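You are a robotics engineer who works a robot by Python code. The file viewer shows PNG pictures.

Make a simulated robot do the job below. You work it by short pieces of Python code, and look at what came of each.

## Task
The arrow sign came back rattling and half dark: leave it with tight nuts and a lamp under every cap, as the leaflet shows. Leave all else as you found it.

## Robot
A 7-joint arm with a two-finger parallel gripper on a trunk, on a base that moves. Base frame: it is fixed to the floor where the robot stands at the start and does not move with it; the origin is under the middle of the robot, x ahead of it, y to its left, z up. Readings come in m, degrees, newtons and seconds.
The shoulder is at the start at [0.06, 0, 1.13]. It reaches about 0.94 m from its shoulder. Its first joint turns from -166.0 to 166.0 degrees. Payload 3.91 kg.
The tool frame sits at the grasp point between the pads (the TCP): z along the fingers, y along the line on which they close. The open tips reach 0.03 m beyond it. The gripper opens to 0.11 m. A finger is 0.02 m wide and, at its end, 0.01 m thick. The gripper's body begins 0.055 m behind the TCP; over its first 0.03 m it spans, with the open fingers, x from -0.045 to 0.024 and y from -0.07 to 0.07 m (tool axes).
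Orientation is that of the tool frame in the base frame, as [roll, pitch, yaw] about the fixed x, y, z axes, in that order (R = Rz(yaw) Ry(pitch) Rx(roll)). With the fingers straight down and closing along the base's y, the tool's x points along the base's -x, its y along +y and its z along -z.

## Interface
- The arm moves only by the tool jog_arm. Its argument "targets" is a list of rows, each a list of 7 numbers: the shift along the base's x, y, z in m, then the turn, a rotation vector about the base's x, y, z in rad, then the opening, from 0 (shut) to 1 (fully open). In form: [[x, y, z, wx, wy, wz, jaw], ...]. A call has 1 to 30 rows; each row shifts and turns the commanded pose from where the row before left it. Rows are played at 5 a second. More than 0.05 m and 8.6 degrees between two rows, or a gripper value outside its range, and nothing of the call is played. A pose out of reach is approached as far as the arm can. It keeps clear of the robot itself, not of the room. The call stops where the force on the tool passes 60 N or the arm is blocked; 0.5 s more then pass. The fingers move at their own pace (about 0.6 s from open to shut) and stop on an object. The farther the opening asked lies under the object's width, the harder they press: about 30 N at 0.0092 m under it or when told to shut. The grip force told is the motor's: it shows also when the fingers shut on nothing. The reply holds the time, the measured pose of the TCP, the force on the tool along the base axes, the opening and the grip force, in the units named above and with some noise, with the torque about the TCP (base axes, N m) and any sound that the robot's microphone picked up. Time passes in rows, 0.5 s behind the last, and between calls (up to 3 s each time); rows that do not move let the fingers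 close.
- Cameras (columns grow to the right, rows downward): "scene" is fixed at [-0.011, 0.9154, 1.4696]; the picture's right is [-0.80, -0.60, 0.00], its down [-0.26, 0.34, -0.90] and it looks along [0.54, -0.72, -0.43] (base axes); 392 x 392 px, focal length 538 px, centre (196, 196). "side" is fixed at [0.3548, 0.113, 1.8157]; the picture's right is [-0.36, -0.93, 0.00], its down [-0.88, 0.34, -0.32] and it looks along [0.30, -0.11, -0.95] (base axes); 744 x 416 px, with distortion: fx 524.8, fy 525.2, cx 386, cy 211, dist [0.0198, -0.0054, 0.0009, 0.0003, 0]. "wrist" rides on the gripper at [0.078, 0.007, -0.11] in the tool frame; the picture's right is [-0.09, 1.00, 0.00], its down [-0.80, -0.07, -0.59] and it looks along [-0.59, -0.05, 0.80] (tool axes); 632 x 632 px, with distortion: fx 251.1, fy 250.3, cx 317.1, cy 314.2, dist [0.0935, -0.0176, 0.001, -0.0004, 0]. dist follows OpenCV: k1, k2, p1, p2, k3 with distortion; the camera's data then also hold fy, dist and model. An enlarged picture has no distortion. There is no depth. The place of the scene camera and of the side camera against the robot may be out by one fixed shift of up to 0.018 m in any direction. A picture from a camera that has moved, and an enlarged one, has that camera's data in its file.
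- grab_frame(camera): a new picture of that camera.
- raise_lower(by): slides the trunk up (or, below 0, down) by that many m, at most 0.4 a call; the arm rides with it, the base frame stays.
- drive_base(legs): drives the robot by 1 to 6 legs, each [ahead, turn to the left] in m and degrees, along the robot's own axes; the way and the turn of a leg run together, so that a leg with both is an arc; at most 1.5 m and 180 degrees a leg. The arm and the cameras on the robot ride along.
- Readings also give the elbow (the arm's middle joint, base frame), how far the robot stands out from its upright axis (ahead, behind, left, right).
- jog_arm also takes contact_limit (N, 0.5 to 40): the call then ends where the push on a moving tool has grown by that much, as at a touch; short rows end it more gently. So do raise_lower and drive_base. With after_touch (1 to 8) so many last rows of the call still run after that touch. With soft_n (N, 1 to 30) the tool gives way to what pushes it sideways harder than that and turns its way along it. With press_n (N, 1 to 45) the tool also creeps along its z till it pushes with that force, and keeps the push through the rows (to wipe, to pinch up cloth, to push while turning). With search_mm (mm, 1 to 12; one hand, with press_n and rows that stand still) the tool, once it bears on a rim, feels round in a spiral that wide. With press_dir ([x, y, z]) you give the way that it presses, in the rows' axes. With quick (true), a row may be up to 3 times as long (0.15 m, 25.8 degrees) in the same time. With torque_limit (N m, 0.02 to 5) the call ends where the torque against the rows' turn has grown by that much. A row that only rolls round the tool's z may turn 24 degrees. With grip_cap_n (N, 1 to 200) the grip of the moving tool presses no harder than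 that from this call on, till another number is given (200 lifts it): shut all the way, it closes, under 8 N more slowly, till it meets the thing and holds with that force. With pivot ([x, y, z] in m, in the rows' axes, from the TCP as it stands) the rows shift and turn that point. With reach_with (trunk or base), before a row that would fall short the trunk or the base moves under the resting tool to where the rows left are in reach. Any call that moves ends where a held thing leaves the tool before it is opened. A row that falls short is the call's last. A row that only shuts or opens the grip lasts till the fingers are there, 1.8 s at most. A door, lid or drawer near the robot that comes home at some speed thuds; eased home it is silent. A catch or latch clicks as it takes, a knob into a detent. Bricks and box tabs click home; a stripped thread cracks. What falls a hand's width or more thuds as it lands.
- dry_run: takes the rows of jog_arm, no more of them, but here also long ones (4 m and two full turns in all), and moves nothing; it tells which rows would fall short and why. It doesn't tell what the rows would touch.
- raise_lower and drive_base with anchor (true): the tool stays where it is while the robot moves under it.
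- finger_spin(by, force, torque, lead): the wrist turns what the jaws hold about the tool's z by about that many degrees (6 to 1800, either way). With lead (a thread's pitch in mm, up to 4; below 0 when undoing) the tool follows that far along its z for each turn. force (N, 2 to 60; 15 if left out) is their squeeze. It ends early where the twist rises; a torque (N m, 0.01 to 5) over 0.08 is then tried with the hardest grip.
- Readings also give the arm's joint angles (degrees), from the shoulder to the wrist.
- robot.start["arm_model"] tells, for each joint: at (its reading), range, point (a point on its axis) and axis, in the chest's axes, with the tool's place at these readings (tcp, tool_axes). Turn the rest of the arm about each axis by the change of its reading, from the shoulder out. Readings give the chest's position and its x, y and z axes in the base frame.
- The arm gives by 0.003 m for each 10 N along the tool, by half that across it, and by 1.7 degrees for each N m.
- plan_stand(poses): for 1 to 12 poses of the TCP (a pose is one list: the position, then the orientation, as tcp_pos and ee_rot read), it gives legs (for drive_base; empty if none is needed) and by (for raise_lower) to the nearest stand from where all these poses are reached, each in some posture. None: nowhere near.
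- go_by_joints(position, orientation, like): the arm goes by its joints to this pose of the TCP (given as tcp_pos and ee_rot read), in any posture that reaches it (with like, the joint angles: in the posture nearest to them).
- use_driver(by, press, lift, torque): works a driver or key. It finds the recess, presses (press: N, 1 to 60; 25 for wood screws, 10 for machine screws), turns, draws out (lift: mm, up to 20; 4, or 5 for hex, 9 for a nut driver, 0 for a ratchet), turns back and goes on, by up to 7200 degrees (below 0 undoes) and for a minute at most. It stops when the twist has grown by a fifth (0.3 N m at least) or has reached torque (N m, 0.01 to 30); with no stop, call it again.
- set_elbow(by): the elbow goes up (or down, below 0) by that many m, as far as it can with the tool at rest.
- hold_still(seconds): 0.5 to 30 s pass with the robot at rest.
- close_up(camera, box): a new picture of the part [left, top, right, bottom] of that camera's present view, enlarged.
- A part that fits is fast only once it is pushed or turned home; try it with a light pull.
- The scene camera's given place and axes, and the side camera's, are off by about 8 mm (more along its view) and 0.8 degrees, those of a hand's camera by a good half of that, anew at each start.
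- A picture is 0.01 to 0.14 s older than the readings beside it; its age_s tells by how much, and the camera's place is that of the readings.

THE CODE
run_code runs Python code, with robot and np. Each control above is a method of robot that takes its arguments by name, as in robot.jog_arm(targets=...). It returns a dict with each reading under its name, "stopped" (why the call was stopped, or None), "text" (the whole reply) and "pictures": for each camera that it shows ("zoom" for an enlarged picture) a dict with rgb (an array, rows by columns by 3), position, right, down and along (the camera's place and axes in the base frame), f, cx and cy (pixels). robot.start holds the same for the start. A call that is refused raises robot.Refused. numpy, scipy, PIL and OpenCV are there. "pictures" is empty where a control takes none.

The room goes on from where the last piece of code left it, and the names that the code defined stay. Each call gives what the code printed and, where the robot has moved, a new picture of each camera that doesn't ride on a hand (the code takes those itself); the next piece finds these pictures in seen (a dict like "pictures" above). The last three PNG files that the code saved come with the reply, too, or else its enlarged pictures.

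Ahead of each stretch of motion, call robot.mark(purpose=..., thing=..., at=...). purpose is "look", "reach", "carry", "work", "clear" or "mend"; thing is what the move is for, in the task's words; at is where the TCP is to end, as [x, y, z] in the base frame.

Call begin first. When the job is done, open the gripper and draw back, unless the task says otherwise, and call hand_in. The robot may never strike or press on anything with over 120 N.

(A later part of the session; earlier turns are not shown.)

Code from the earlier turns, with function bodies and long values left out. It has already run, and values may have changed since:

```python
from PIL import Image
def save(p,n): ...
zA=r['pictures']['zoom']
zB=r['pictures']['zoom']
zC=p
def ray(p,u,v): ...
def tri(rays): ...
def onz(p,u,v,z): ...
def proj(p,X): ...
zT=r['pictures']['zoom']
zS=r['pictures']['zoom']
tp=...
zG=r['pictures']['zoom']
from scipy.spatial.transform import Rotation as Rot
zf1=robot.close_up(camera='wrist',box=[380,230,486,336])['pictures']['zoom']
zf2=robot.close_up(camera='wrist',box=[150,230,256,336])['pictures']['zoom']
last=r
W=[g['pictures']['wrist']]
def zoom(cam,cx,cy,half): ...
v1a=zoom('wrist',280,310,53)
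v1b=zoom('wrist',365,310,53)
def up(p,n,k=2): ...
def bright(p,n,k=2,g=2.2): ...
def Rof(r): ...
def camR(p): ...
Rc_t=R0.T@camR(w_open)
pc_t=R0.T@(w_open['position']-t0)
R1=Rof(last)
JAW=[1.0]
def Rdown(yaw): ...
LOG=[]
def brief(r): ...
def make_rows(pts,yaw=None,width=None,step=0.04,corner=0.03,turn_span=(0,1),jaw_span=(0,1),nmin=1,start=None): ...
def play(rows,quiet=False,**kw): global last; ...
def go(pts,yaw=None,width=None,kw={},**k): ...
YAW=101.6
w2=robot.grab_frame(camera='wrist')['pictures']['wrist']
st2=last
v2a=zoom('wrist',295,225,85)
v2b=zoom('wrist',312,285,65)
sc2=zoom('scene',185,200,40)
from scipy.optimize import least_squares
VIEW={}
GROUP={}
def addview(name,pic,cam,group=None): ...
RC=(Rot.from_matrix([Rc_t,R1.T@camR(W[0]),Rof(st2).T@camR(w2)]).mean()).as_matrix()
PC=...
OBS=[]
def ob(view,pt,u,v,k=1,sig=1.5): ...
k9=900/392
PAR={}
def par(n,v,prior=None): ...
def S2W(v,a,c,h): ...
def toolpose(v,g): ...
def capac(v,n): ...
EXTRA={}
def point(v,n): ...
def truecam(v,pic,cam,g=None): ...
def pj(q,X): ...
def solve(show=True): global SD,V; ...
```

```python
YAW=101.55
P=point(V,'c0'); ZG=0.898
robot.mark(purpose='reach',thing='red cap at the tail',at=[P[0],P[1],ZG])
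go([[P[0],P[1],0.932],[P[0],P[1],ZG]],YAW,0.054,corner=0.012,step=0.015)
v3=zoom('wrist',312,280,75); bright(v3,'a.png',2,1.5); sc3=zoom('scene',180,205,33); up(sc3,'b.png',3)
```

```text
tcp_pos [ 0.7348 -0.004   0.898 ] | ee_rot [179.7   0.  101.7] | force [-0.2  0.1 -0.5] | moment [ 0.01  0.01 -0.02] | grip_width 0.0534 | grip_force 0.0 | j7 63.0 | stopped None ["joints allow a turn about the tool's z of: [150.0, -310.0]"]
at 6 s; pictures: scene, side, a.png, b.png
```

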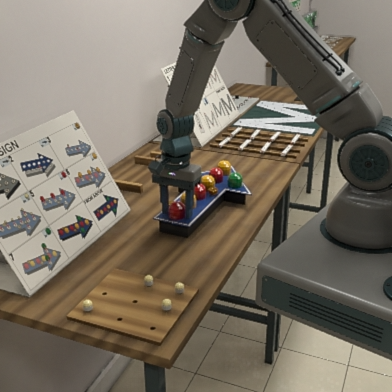

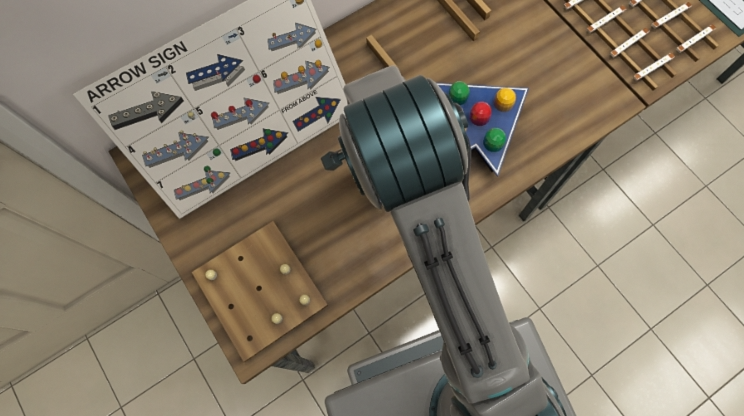

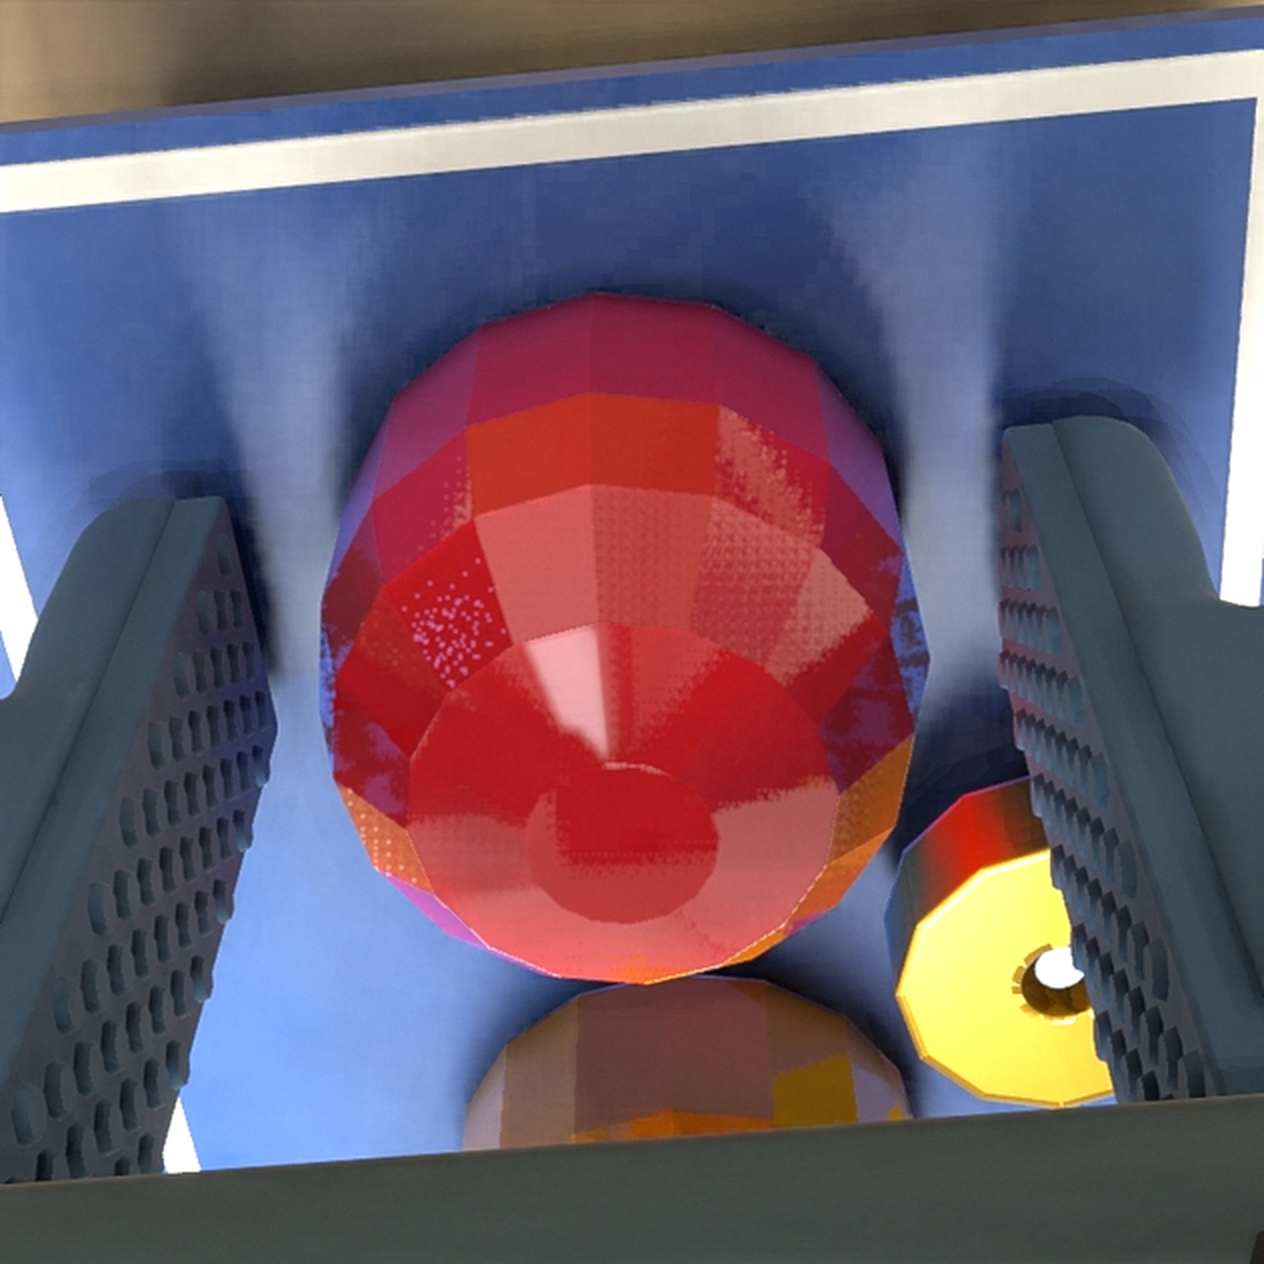

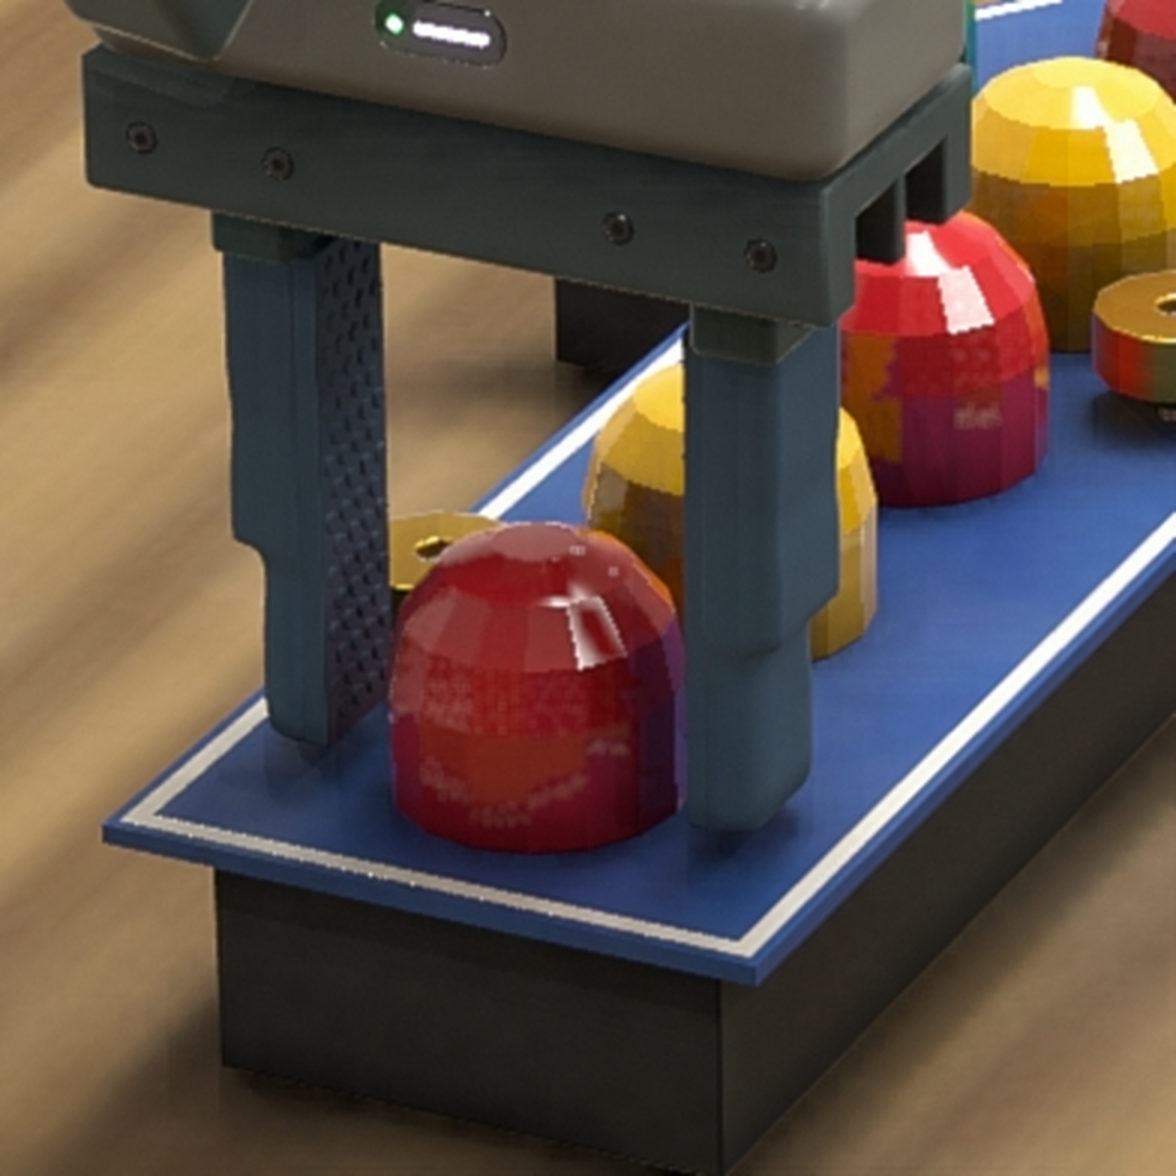

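```python
addview('v3',v3,'wrist',3); addview('sc3',sc3,'scene')
ob('v3','c0',622,842,2,1);ob('v3','n1',1056,984,2,1.5)
for sx,sy,u,v in [(1,1,1003,430),(-1,1,999,672),(1,-1,222,497),(-1,-1,278,725)]: ob('v3',('F',3,sx,sy,.054),u,v,2)
ob('sc3','tailF',120,820,3,1);ob('sc3','tailN',748,958,3,1);ob('sc3','c0',535,541,3,1);ob('sc3','n1',436,545,3,1);ob('sc3',('F',3,1,1,.054),328,746,3)
solve(False); print(V['wrist'],V['sign'],point(V,'c0'))
def still(w,n=1): return [[0,0,0,0,0,0,w/0.11]]*n
robot.mark(purpose='work',thing='red cap at the tail: pull it off',at=[P[0],P[1],ZG+0.012])
play(still(0.0,1),grip_cap_n=30)
GRIP={'c0':np.array(last['tcp_pos'])}
play([[0,0,0.003,0,0,0,0]]*4,contact_limit=22)
sc4=zoom('scene',190,205,45); up(sc4,'b.png',3)
```

```text
rms 0.6206773383234294
  big ('zB', 'gF') [3.1749 1.8576]
  big ('v1a', 'gN') [ 2.0153 -3.491 ]
  big ('zB', 'gN') [ 3.8983 -1.5118]
[-0.0053  0.0008  0.0003 -0.0139  0.0028 -0.0001] [ 0.7344 -0.0035 -1.3695  0.863 ] [ 0.7344 -0.0035  0.9007]
tcp_pos [ 0.7347 -0.0041  0.898 ] | ee_rot [179.7   0.  101.7] | force [ 0.4  0.1 -0.5] | moment [-0.01 -0.04  0.02] | grip_width 0.0407 | grip_force 29.9 | j7 63.1 | stopped None ['mean force: [-0.24, -0.08, 0.17]', "joints allow a turn about the tool's z of: [150.0, -310.0]"]
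tcp_pos [ 0.7359 -0.004   0.9094] | ee_rot [179.7   0.1 101.6] | force [-0.9  0.  -0.7] | moment [-0.04  0.    0.  ] | grip_width 0.0407 | grip_force 29.8 | j7 63.4 | stopped None ["joints allow a turn about the tool's z of: [150.0, -300.0]", 'heard: pop']
at 9 s; pictures: scene, side, b.png
```

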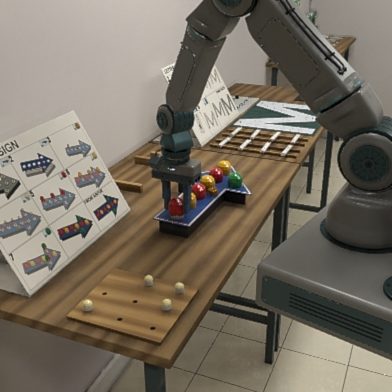

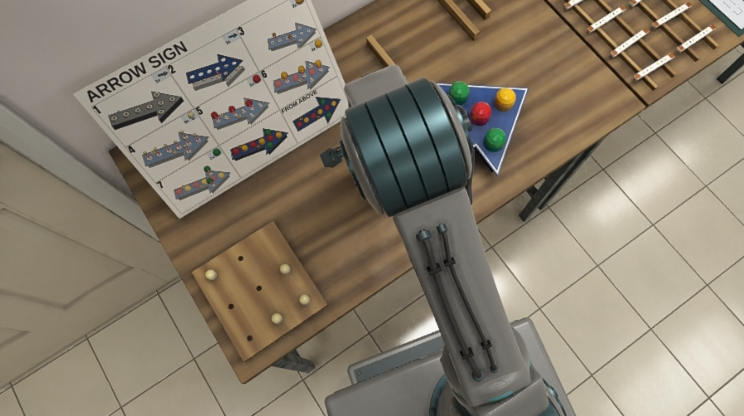

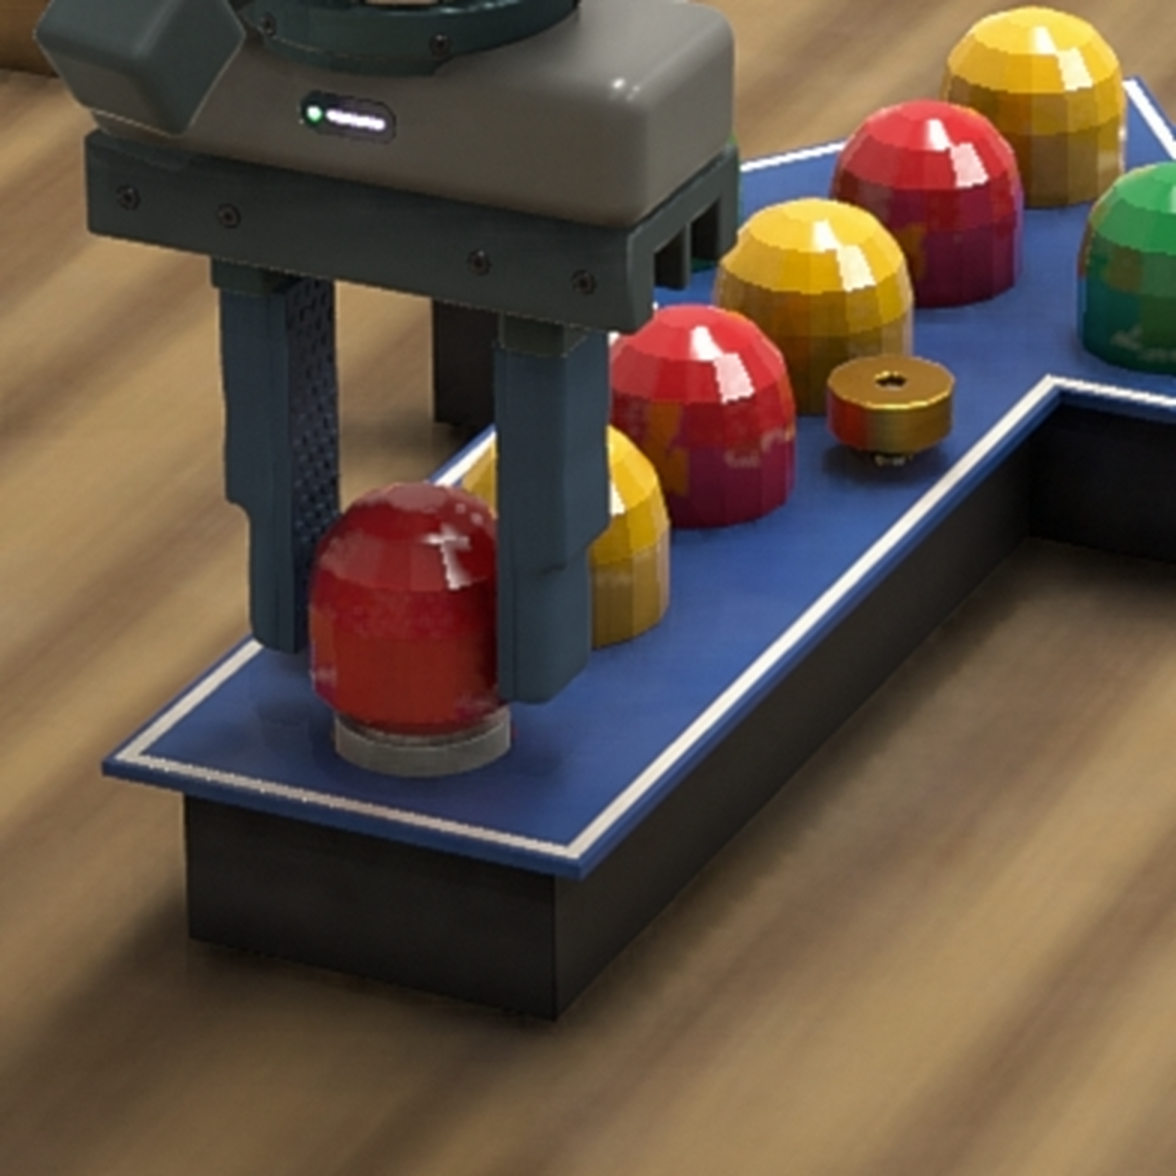

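```python
def SP(a,c,z): 
    p=S2W(V,a,c,0); p[2]=z; return p
PARK={'c0':SP(-0.04,-0.108,0),'c1':SP(0.02,-0.108,0),'c2':SP(0.08,-0.108,0),'c3':SP(0.14,-0.108,0)}
def at(p,z): return [float(p[0]),float(p[1]),float(z)]
pk=PARK['c0']
robot.mark(purpose='carry',thing='red cap to the table',at=at(pk,0.855))
go([at(P,0.955),at(pk,0.95),at(pk,0.863)],YAW,corner=0.025)
play([[0,0,-0.002,0,0,0,0]]*6,contact_limit=3)
sc5=zoom('scene',195,215,45); up(sc5,'b.png',3)
v5=robot.grab_frame(camera='wrist')['pictures']['wrist']; up(v5,'a.png',1.5)
```

```text
tcp_pos [0.6202 0.0155 0.8638] | ee_rot [-179.9   -0.1  101.6] | force [-0.2 -1.   0.2] | moment [ 0.01 -0.04  0.01] | grip_width 0.0407 | grip_force 30.4 | j7 60.1 | stopped None ["joints allow a turn about the tool's z of: [160.0, -320.0]"]
tcp_pos [0.6195 0.0147 0.8542] | ee_rot [-179.9   -0.1  101.6] | force [0.  1.2 0.5] | moment [ 0.    0.01 -0.02] | grip_width 0.0407 | grip_force 30.5 | j7 59.6 | stopped stopped in row 6: the force on the tool changed by as much as was asked; the commanded pose now lies on the row's line, as far along as the tool got ["joints allow a turn about the tool's z of: [160.0, -320.0]", "stopped in row 6: the force on the tool changed by as much as was asked; the commanded pose now lies on the row's line, as far along as the tool got"]
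at 13 s; pictures: scene, side, b.png, a.png
```

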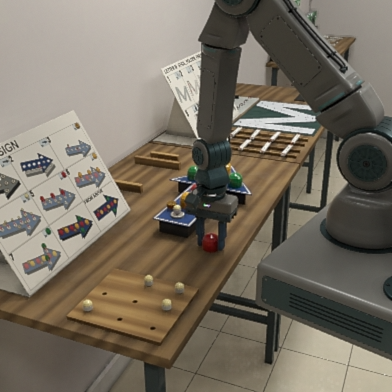

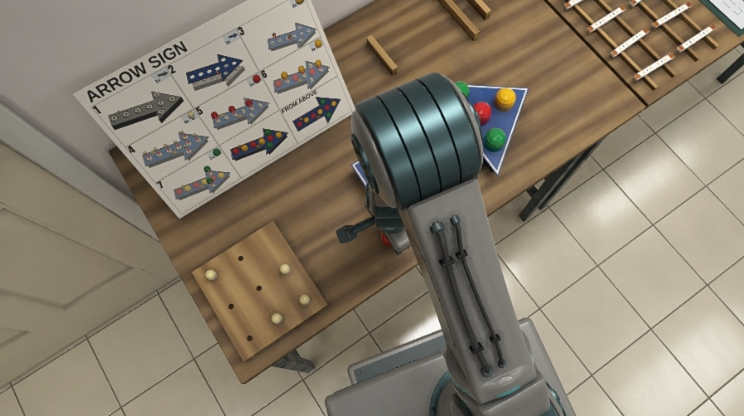

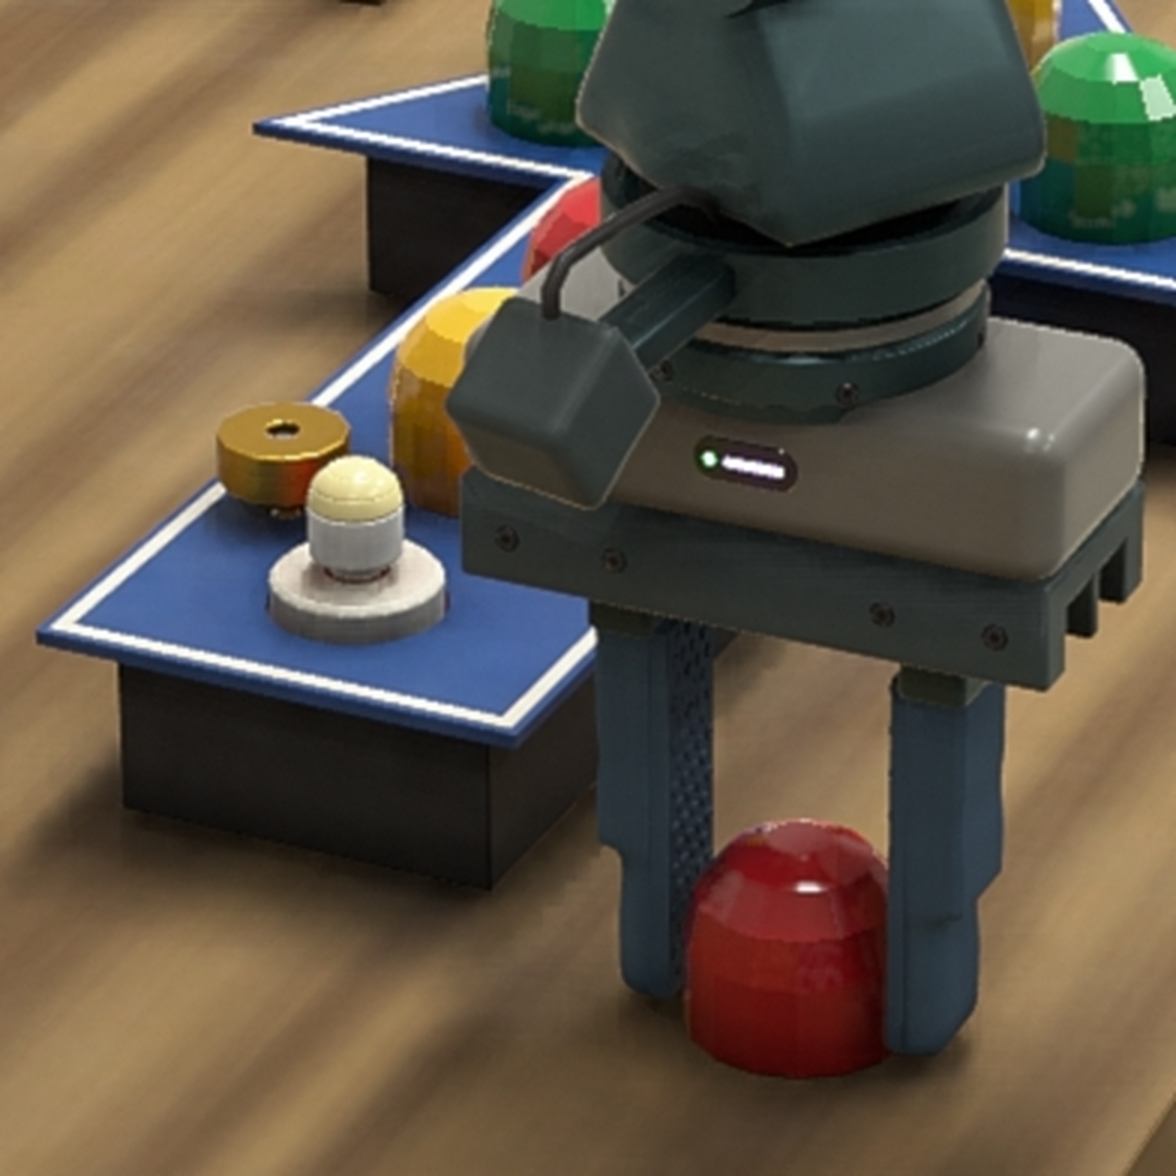

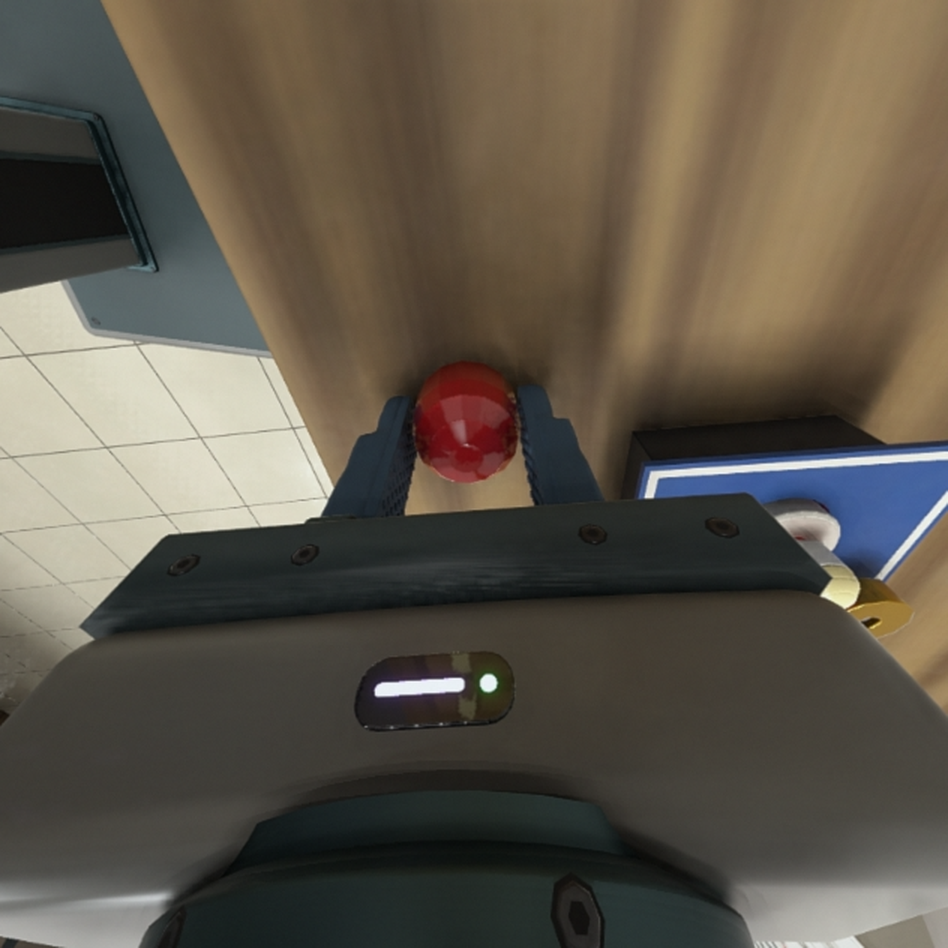

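```python
SET={'c0':np.array(last['tcp_pos'])}
NAME={'c0':'red cap at the tail','c1':'first yellow cap','c2':'middle red cap','c3':'middle yellow cap','c4':'red cap in the head','c5':'yellow cap at the tip','gF':'far green cap','gN':'near green cap'}
def release(thing,w=0.054):
    robot.mark(purpose='clear',thing=thing,at=list(map(float,last['tcp_pos'])))
    play(still(w,1),quiet=True)
def pull_cap(n,yaw=None,zt=0.948,w=0.054):
    yaw=YAW if yaw is None else yaw
    P=point(V,n); cur=last['tcp_pos']
    robot.mark(purpose='reach',thing=NAME[n],at=at(P,ZG))
    go([at(cur,zt),at(P,zt),at(P,ZG)],yaw,w,corner=0.018,step=0.03,turn_span=(0.2,0.8))
    pic=zoom('wrist',312,280,75)
    return pic
def pop(n):
    P=last['tcp_pos']
    robot.mark(purpose='work',thing=NAME[n]+': pull it off',at=at(P,ZG+0.012))
    play(still(0.0,1),grip_cap_n=30); GRIP[n]=np.array(last['tcp_pos'])
    return play([[0,0,0.004,0,0,0,0]]*3,contact_limit=22)
def park(n,yaw=None):
    yaw=YAW if yaw is None else yaw
    pk=PARK[n]; cur=last['tcp_pos']
    robot.mark(purpose='carry',thing=NAME[n]+' to the table',at=at(pk,0.854))
    go([at(cur,0.955),at(pk,0.95),at(pk,0.860)],yaw,corner=0.02,turn_span=(0.2,0.8))
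    play([[0,0,-0.002,0,0,0,0]]*4,contact_limit=3); SET[n]=np.array(last['tcp_pos'])
release(NAME['c0'])
v6=pull_cap('c1'); bright(v6,'a.png',1.5,1.4)
```

```text
tcp_pos [ 0.7471 -0.062   0.8956] | ee_rot [-179.9   -0.2  101.6] | force [-0.4 -0.8 -0.7] | moment [ 0.02 -0.01 -0.03] | grip_width 0.054 | grip_force 0.1 | j7 55.4 | stopped None ["joints allow a turn about the tool's z of: [150.0, -300.0]"]
at 16 s; pictures: scene, side, a.png
```

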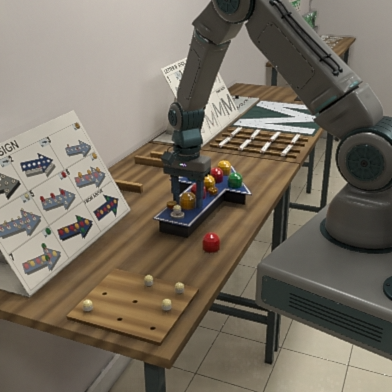

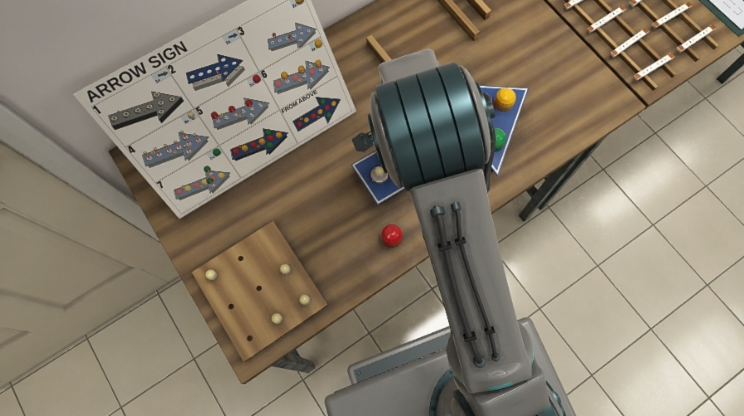

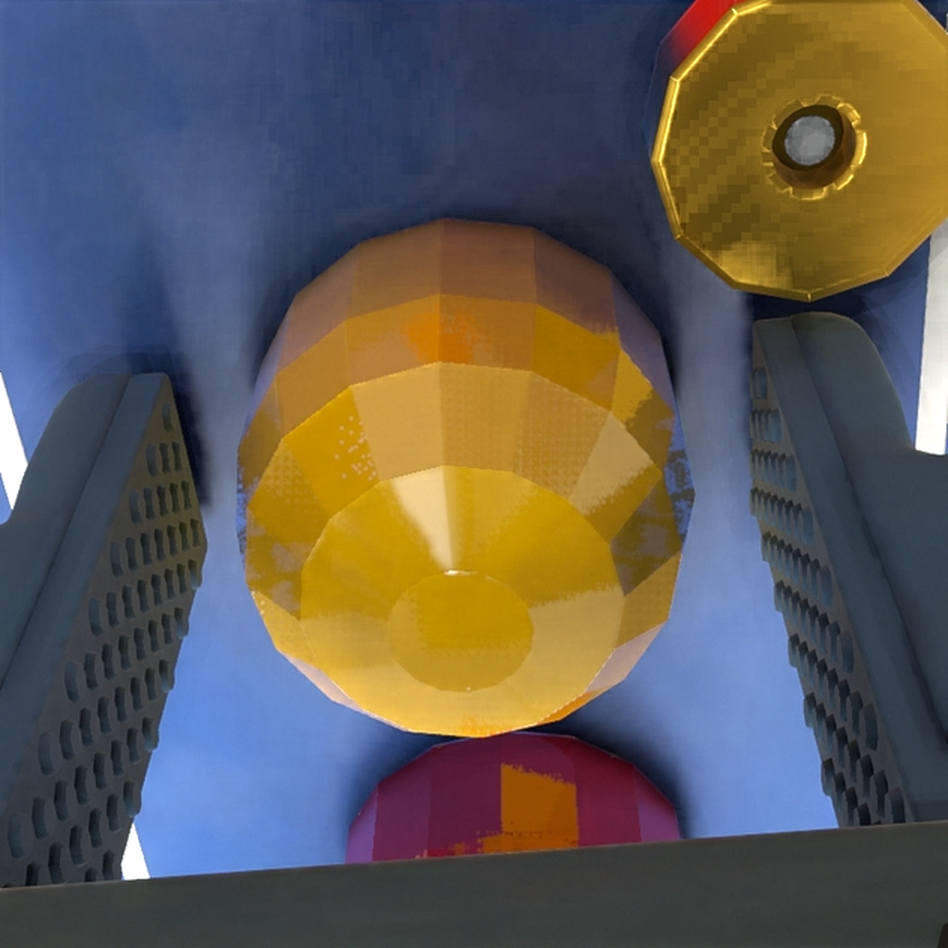

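```python
addview('v6',v6,'wrist',6); ob('v6','c1',461,632,1.5,1); ob('v6','n1',814,147,1.5,1.5)
v6b=zoom('wrist',295,150,75)
r=pop('c1')
if r['stopped'] is None and 'pop' in r['text']:
    park('c1')
sc=zoom('scene',195,210,45); up(sc,'b.png',3); bright(v6b,'a.png',1.5,1.4)
```

```text
tcp_pos [ 0.7469 -0.062   0.8959] | ee_rot [-179.9   -0.2  101.6] | force [-0.8  0.3  0.2] | moment [0.01 0.   0.01] | grip_width 0.0409 | grip_force 30.4 | j7 55.4 | stopped None ['mean force: [-0.07, -0.15, 0.18]', "joints allow a turn about the tool's z of: [150.0, -300.0]"]
tcp_pos [ 0.7467 -0.0628  0.9098] | ee_rot [-179.9   -0.2  101.6] | force [ 0.2  0.5 -0.5] | moment [0.   0.03 0.  ] | grip_width 0.0409 | grip_force 29.5 | j7 55.7 | stopped None ["joints allow a turn about the tool's z of: [150.0, -300.0]", 'heard: pop']
tcp_pos [ 0.6341 -0.0444  0.8592] | ee_rot [179.8   0.  101.5] | force [-0.5  0.2  0. ] | moment [ 0.01  0.01 -0.02] | grip_width 0.0409 | grip_force 30.2 | j7 49.4 | stopped None ["joints allow a turn about the tool's z of: [170.0, -310.0]"]
tcp_pos [ 0.6329 -0.0456  0.8539] | ee_rot [179.8   0.  101.5] | force [ 0.2 -0.6 -0.1] | moment [-0.01  0.04  0.  ] | grip_width 0.0409 | grip_force 30.0 | j7 49.1 | stopped stopped in row 4: the force on the tool changed by as much as was asked; the commanded pose now lies on the row's line, as far along as the tool got ["joints allow a turn about the tool's z of: [170.0, -310.0]", "stopped in row 4: the force on the tool changed by as much as was asked; the commanded pose now lies on the row's line, as far along as the tool got"]
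at 21 s; pictures: scene, side, b.png, a.png
```

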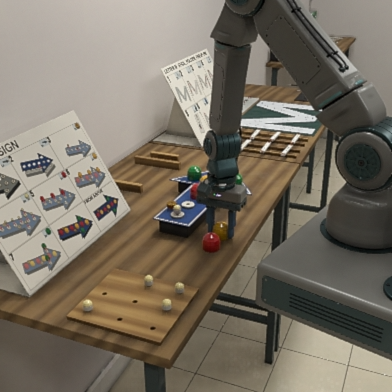

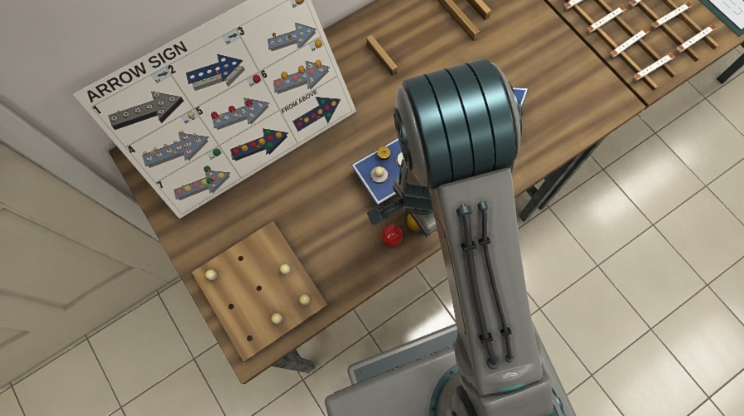

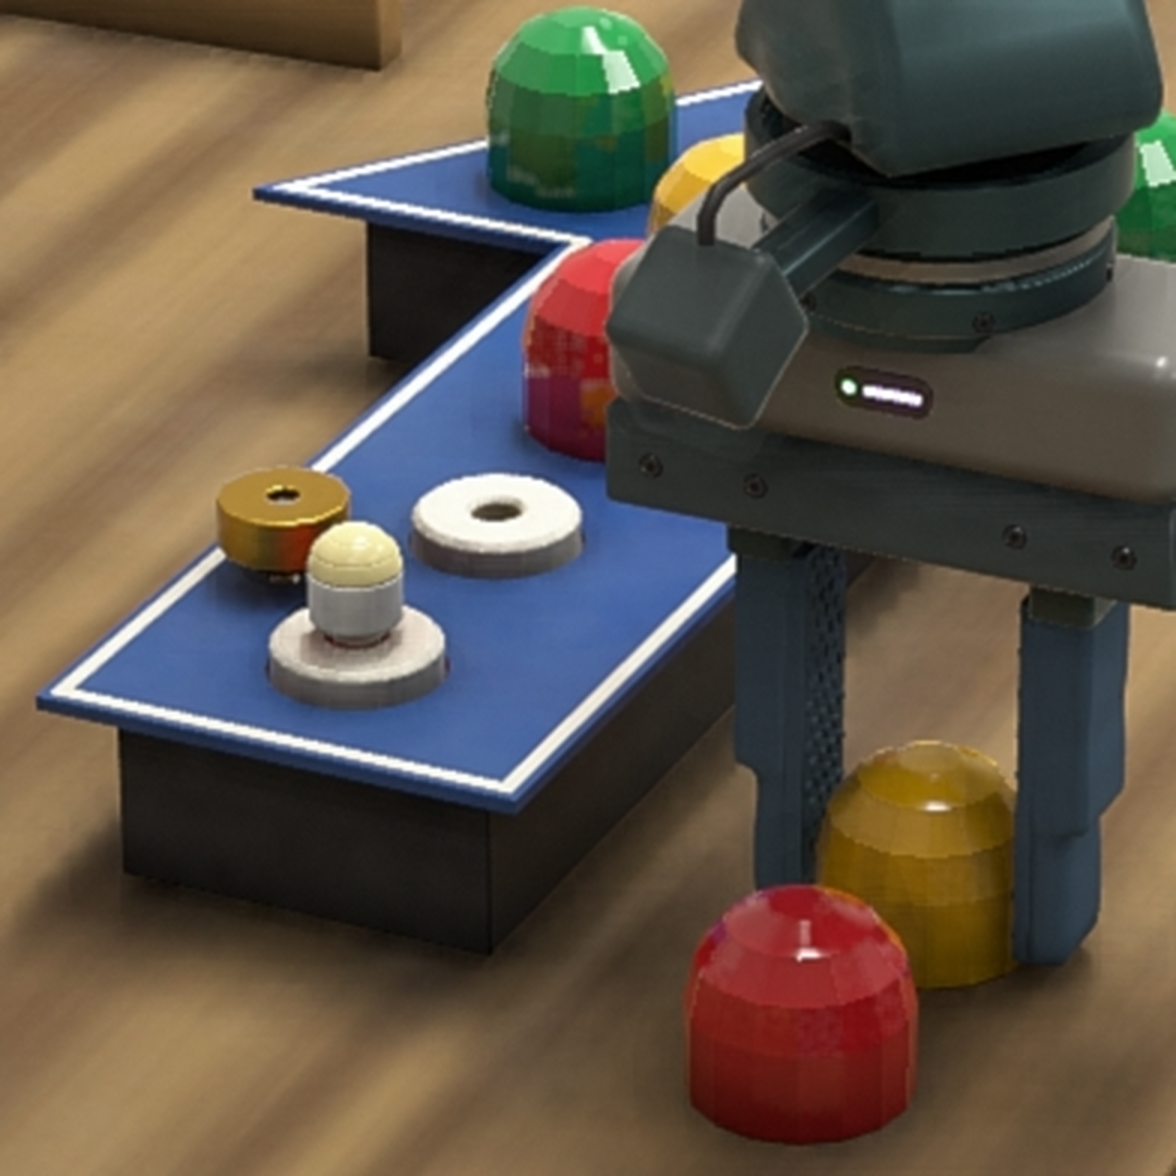

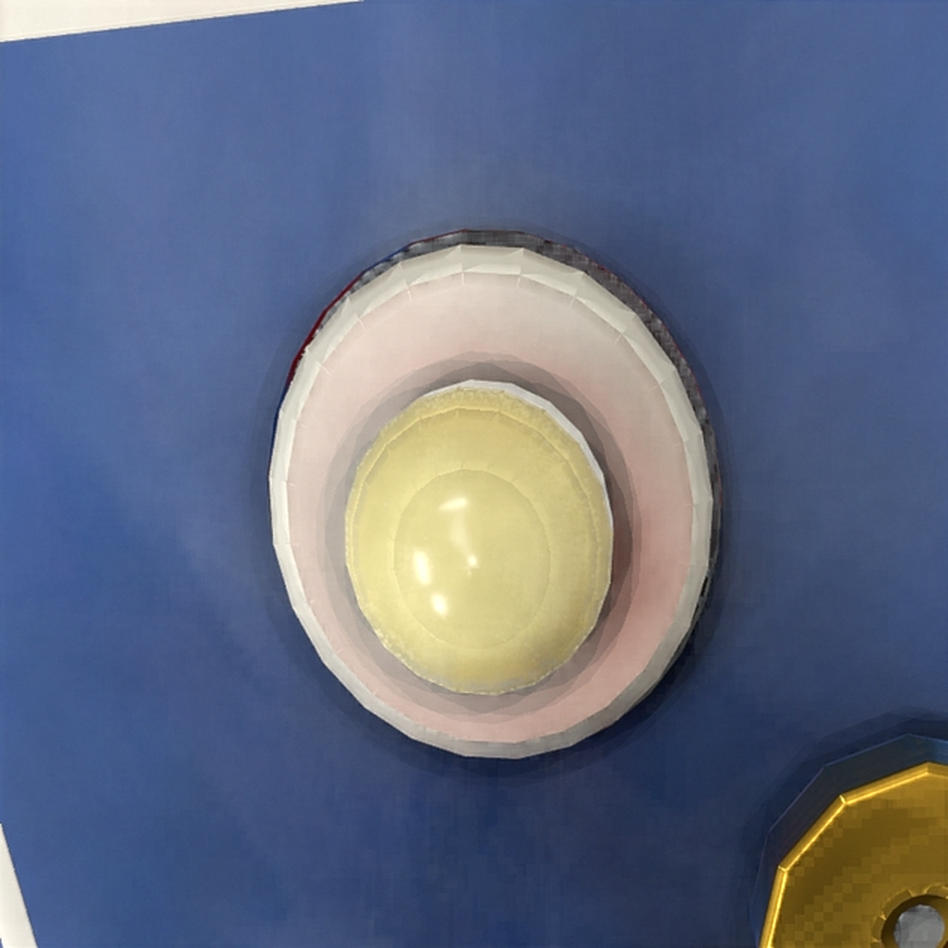

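```python
print(PARK)
CMD={'p':np.array(last['tcp_pos'],float),'R':Rot.from_euler('xyz',last['ee_rot'],degrees=True)}
def sync(r,k=1.0):
    m=np.array(r['tcp_pos'],float); Rm=Rot.from_euler('xyz',r['ee_rot'],degrees=True)
    CMD['p']=CMD['p']+k*(m-CMD['p']); CMD['R']=Rot.from_rotvec(k*(Rm*CMD['R'].inv()).as_rotvec())*CMD['R']
def play(rows,quiet=False,**kw):
    global last
    r=robot.jog_arm(targets=rows,**kw); last=r; JAW[0]=rows[-1][6]; LOG.append({k:v for k,v in r.items() if k!='pictures'})
    A=np.array(rows); tot=A[:,:3].sum(0); m=np.array(r['tcp_pos'])
    for row in A: CMD['R']=Rot.from_rotvec(row[3:6])*CMD['R']
    if r['stopped'] is None and 'press_n' not in kw and 'soft_n' not in kw:
        CMD['p']=CMD['p']+tot
        if not quiet: print('  off (mm)',np.round((m-CMD['p'])*1000,1),end=' ')
        if np.abs(A[:,:3]).sum()>0: sync(r,0.2)
    elif r['stopped'] is not None and 'contact_limit' in kw and np.linalg.norm(tot)>0 and 'press_n' not in kw:
        u=tot/np.linalg.norm(tot); CMD['p']=CMD['p']+u*((m-CMD['p'])@u)
    else: sync(r)
    if not quiet: brief(r)
    return r
def brief(r):
    keys=['tcp_pos','ee_rot','force','moment','grip_width','grip_force']
    extra=[l for l in r['text'].split('\n') if not any(l.startswith(k) for k in ['clock','tcp_pos','ee_rot','force:','moment','grip_width','grip_force','joint angles','elbow','trunk travel','robot x','stands out','chest','joints allow','stopped in'])]
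    print(' | '.join(f"{k} {np.array(r[k])}" for k in keys),'| j7',r['joint angles'][-1],'|',r['stopped'] and r['stopped'][:90],extra)
def go(pts,yaw=None,width=None,kw={},**k):
    st={'tcp_pos':CMD['p'],'ee_rot':CMD['R'].as_euler('xyz',degrees=True)}
    rows=make_rows(pts,yaw,width,start=st,**k)
    # ease the end: split the last row
    l=np.array(rows[-1])
    if np.linalg.norm(l[:3])>0.006 and len(rows)<30:
        a=l.copy();b=l.copy();a[:6]*=.72;b[:6]*=.28; rows[-1:]=[list(map(float,a)),list(map(float,b))]
    return play(rows,**kw)
release(NAME['c1'])
v7=pull_cap('c2'); v7b=zoom('wrist',295,150,75)
Image.fromarray(np.hstack([v7['rgb'],v7b['rgb']])).save('a.png')
```

```text
{'c0': array([0.6206, 0.0141, 0.    ]), 'c1': array([ 0.6326, -0.0447,  0.    ]), 'c2': array([ 0.6446, -0.1035,  0.    ]), 'c3': array([ 0.6566, -0.1623,  0.    ])}
  off (mm) [0.  0.9 1.9] tcp_pos [ 0.7583 -0.1194  0.8999] | ee_rot [179.9   0.3 101.5] | force [-0.4 -0.4 -0.3] | moment [0.01 0.01 0.  ] | grip_width 0.0539 | grip_force 0.0 | j7 49.1 | None []
at 25 s; pictures: scene, side, a.png
```

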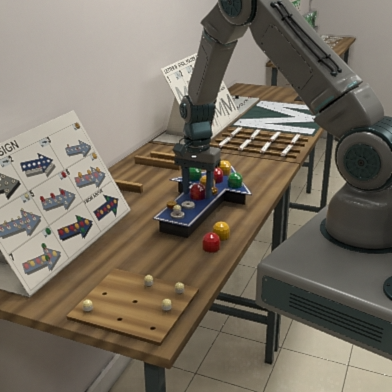

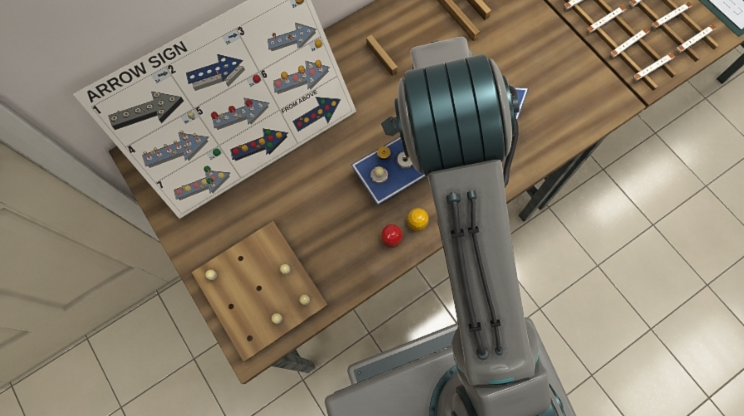

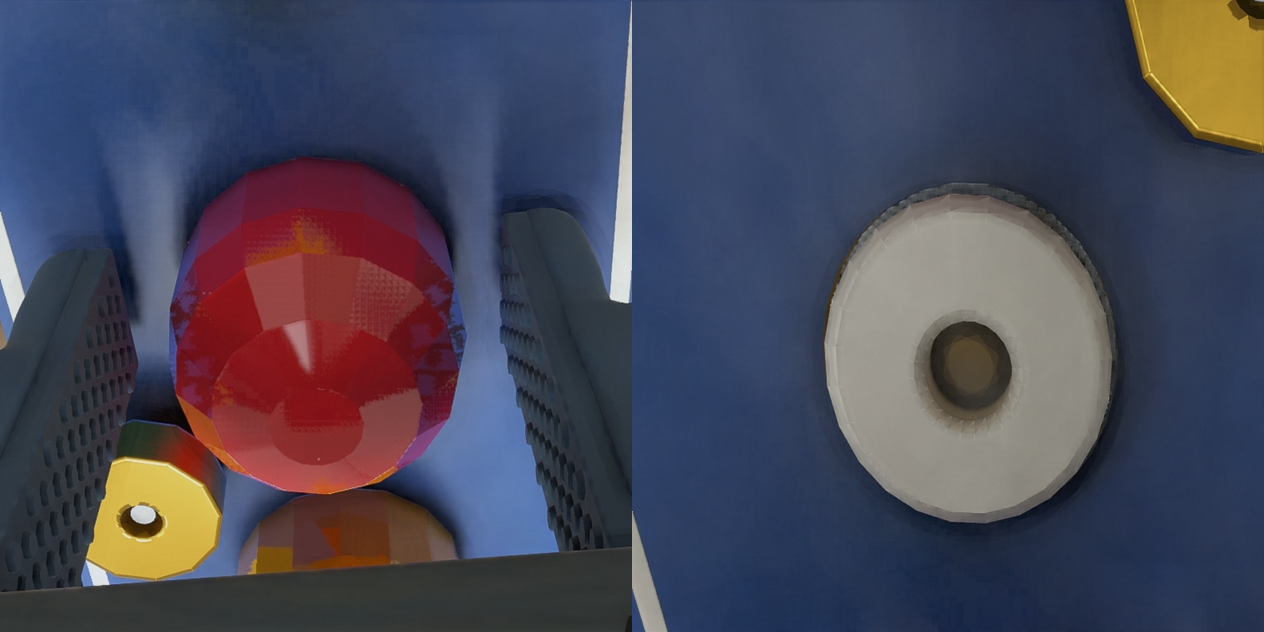

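```python
addview('v7',v7,'wrist',7); addview('v7b',v7b,'wrist',7); ob('v7','c2',317,426,1,1); ob('v7','n2',142,520,1,1.5)
r=pop('c2')
if r['stopped'] is None and 'pop' in r['text']:
    park('c2')
    sc=zoom('scene',195,200,45); up(sc,'b.png',2)
    release(NAME['c2'])
    v8=pull_cap('c3'); v8b=zoom('wrist',295,150,75)
    Image.fromarray(np.hstack([v8['rgb'],v8b['rgb']])).save('a.png')
```

```text
off (mm) [0.3 0.9 1.6] tcp_pos [ 0.7586 -0.1192  0.9   ] | ee_rot [179.8   0.3 101.6] | force [1.6 1.2 0.8] | moment [ 0.02  0.02 -0.02] | grip_width 0.0409 | grip_force 30.3 | j7 49.1 | None ['mean force: [1.25, 0.5, 0.05]']
  off (mm) [-1.9  0.9  1.7] tcp_pos [ 0.7564 -0.1192  0.9121] | ee_rot [179.9   0.3 101.5] | force [-1.   0.7 -0.1] | moment [ 0.03 -0.01  0.  ] | grip_width 0.0409 | grip_force 29.8 | j7 49.3 | None ['heard: pop']
  off (mm) [ 0.2  1.1 -1.3] tcp_pos [ 0.6448 -0.1024  0.8587] | ee_rot [179.8   0.3 101.6] | force [ 0.3 -0.6 -0.1] | moment [ 0.01 -0.01  0.  ] | grip_width 0.0409 | grip_force 29.8 | j7 41.4 | None []
tcp_pos [ 0.645  -0.102   0.8572] | ee_rot [179.8   0.3 101.6] | force [0.2 0.8 1.3] | moment [ 0.02 -0.02  0.02] | grip_width 0.0409 | grip_force 30.1 | j7 41.2 | stopped in row 4: the force on the tool changed by as much as was asked; the commanded pos []
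  off (mm) [ 0.3  1.  -1.7] tcp_pos [ 0.7705 -0.1778  0.8963] | ee_rot [-180.     0.2  101.5] | force [0.3 0.9 0.6] | moment [0.02 0.02 0.02] | grip_width 0.054 | grip_force 0.1 | j7 43.5 | None []
at 34 s; pictures: scene, side, b.png, a.png
```

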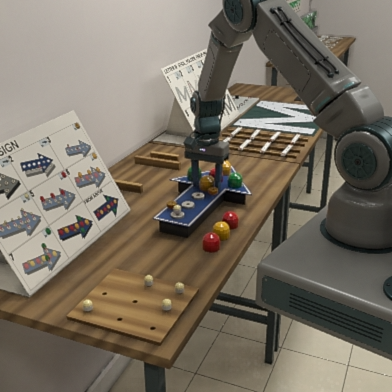

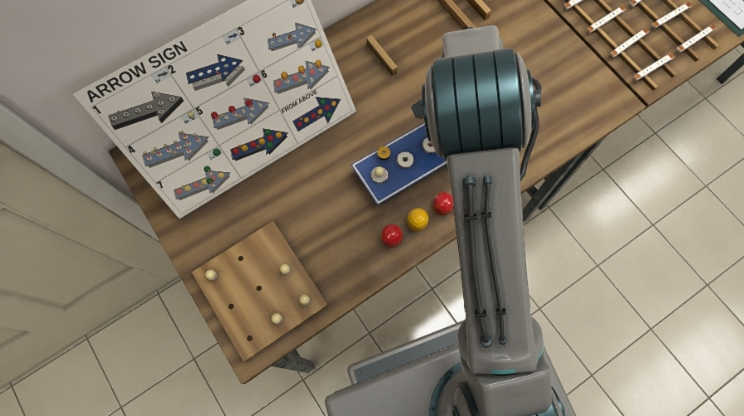

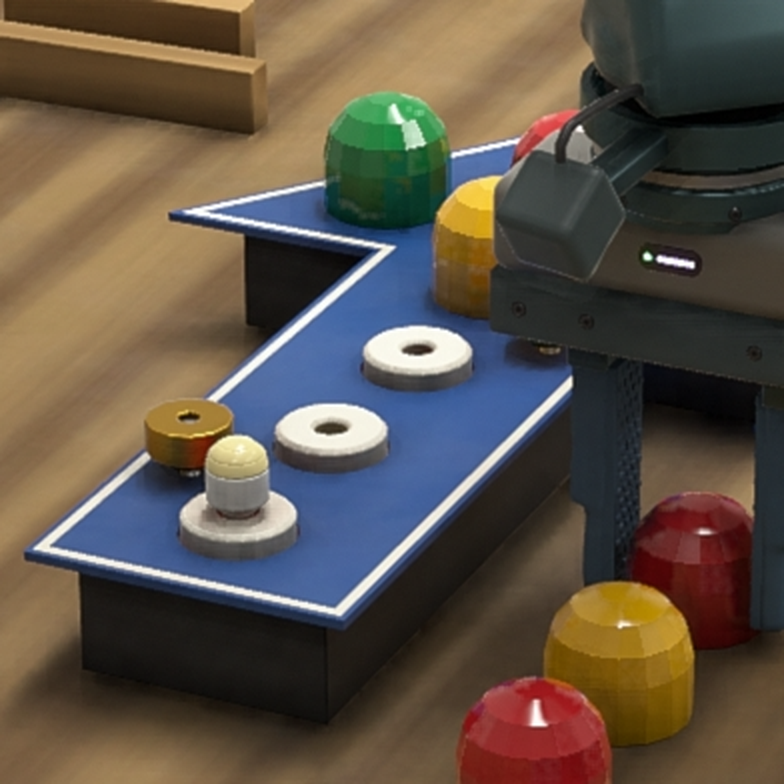

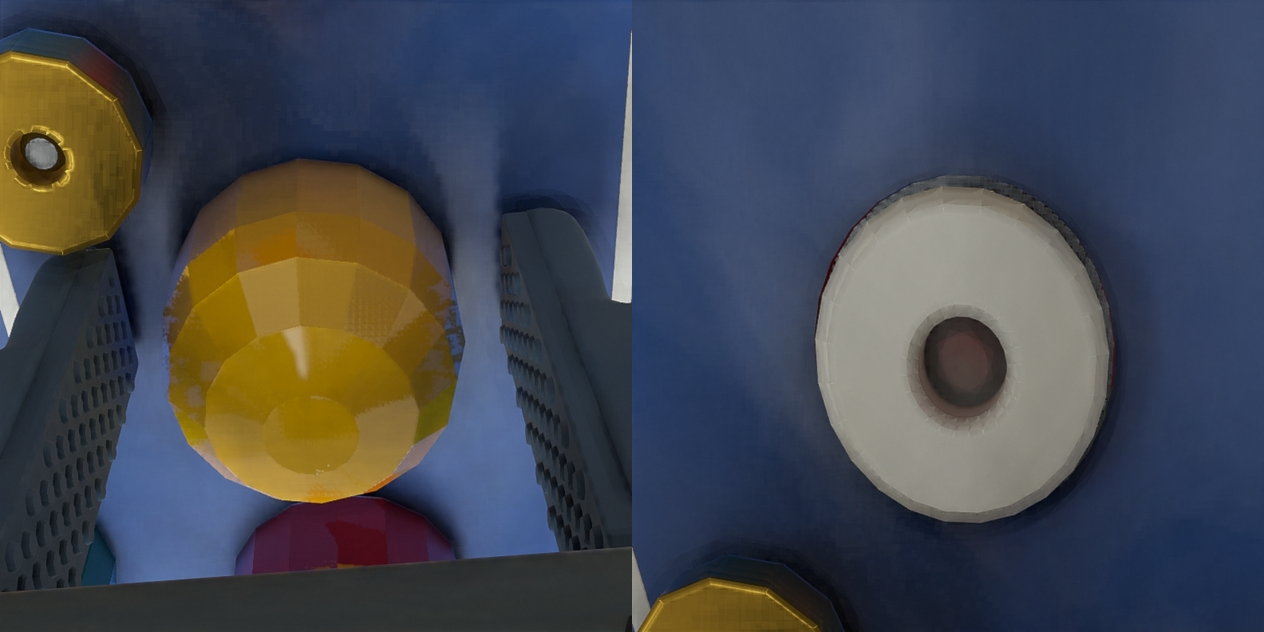

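```python
addview('v8',v8,'wrist',8); addview('v8b',v8b,'wrist',8); ob('v8','c3',311,435,1,1); ob('v8','n2',39,158,1,1.5)
r=pop('c3')
if r['stopped'] is None and 'pop' in r['text']:
    park('c3')
    sc9=zoom('scene',195,200,40); up(sc9,'b.png',3)
```

```text
off (mm) [ 0.2  1.1 -1.3] tcp_pos [ 0.7705 -0.1775  0.8964] | ee_rot [-180.     0.2  101.5] | force [-0.2  0.2  0.4] | moment [0.02 0.05 0.  ] | grip_width 0.0409 | grip_force 30.1 | j7 43.5 | None ['mean force: [-0.08, 0.05, 0.13]']
  off (mm) [-1.3 -0.6  2.2] tcp_pos [ 0.769  -0.1792  0.9119] | ee_rot [179.9   0.2 101.5] | force [ 0.1 -0.1 -0.2] | moment [ 0.02  0.03 -0.01] | grip_width 0.0409 | grip_force 30.0 | j7 43.8 | None ['heard: pop']
  off (mm) [-1.5  2.3 -0.8] tcp_pos [ 0.6551 -0.16    0.8592] | ee_rot [179.9   0.  101.5] | force [ 0.3 -0.8 -0.7] | moment [0. 0. 0.] | grip_width 0.0409 | grip_force 29.4 | j7 34.2 | None []
tcp_pos [ 0.6553 -0.1602  0.8548] | ee_rot [179.9   0.  101.5] | force [-0.1 -0.3  0.8] | moment [-0.02  0.02  0.01] | grip_width 0.0409 | grip_force 30.0 | j7 34.0 | stopped in row 4: the force on the tool changed by as much as was asked; the commanded pos []
at 39 s; pictures: scene, side, b.png
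```

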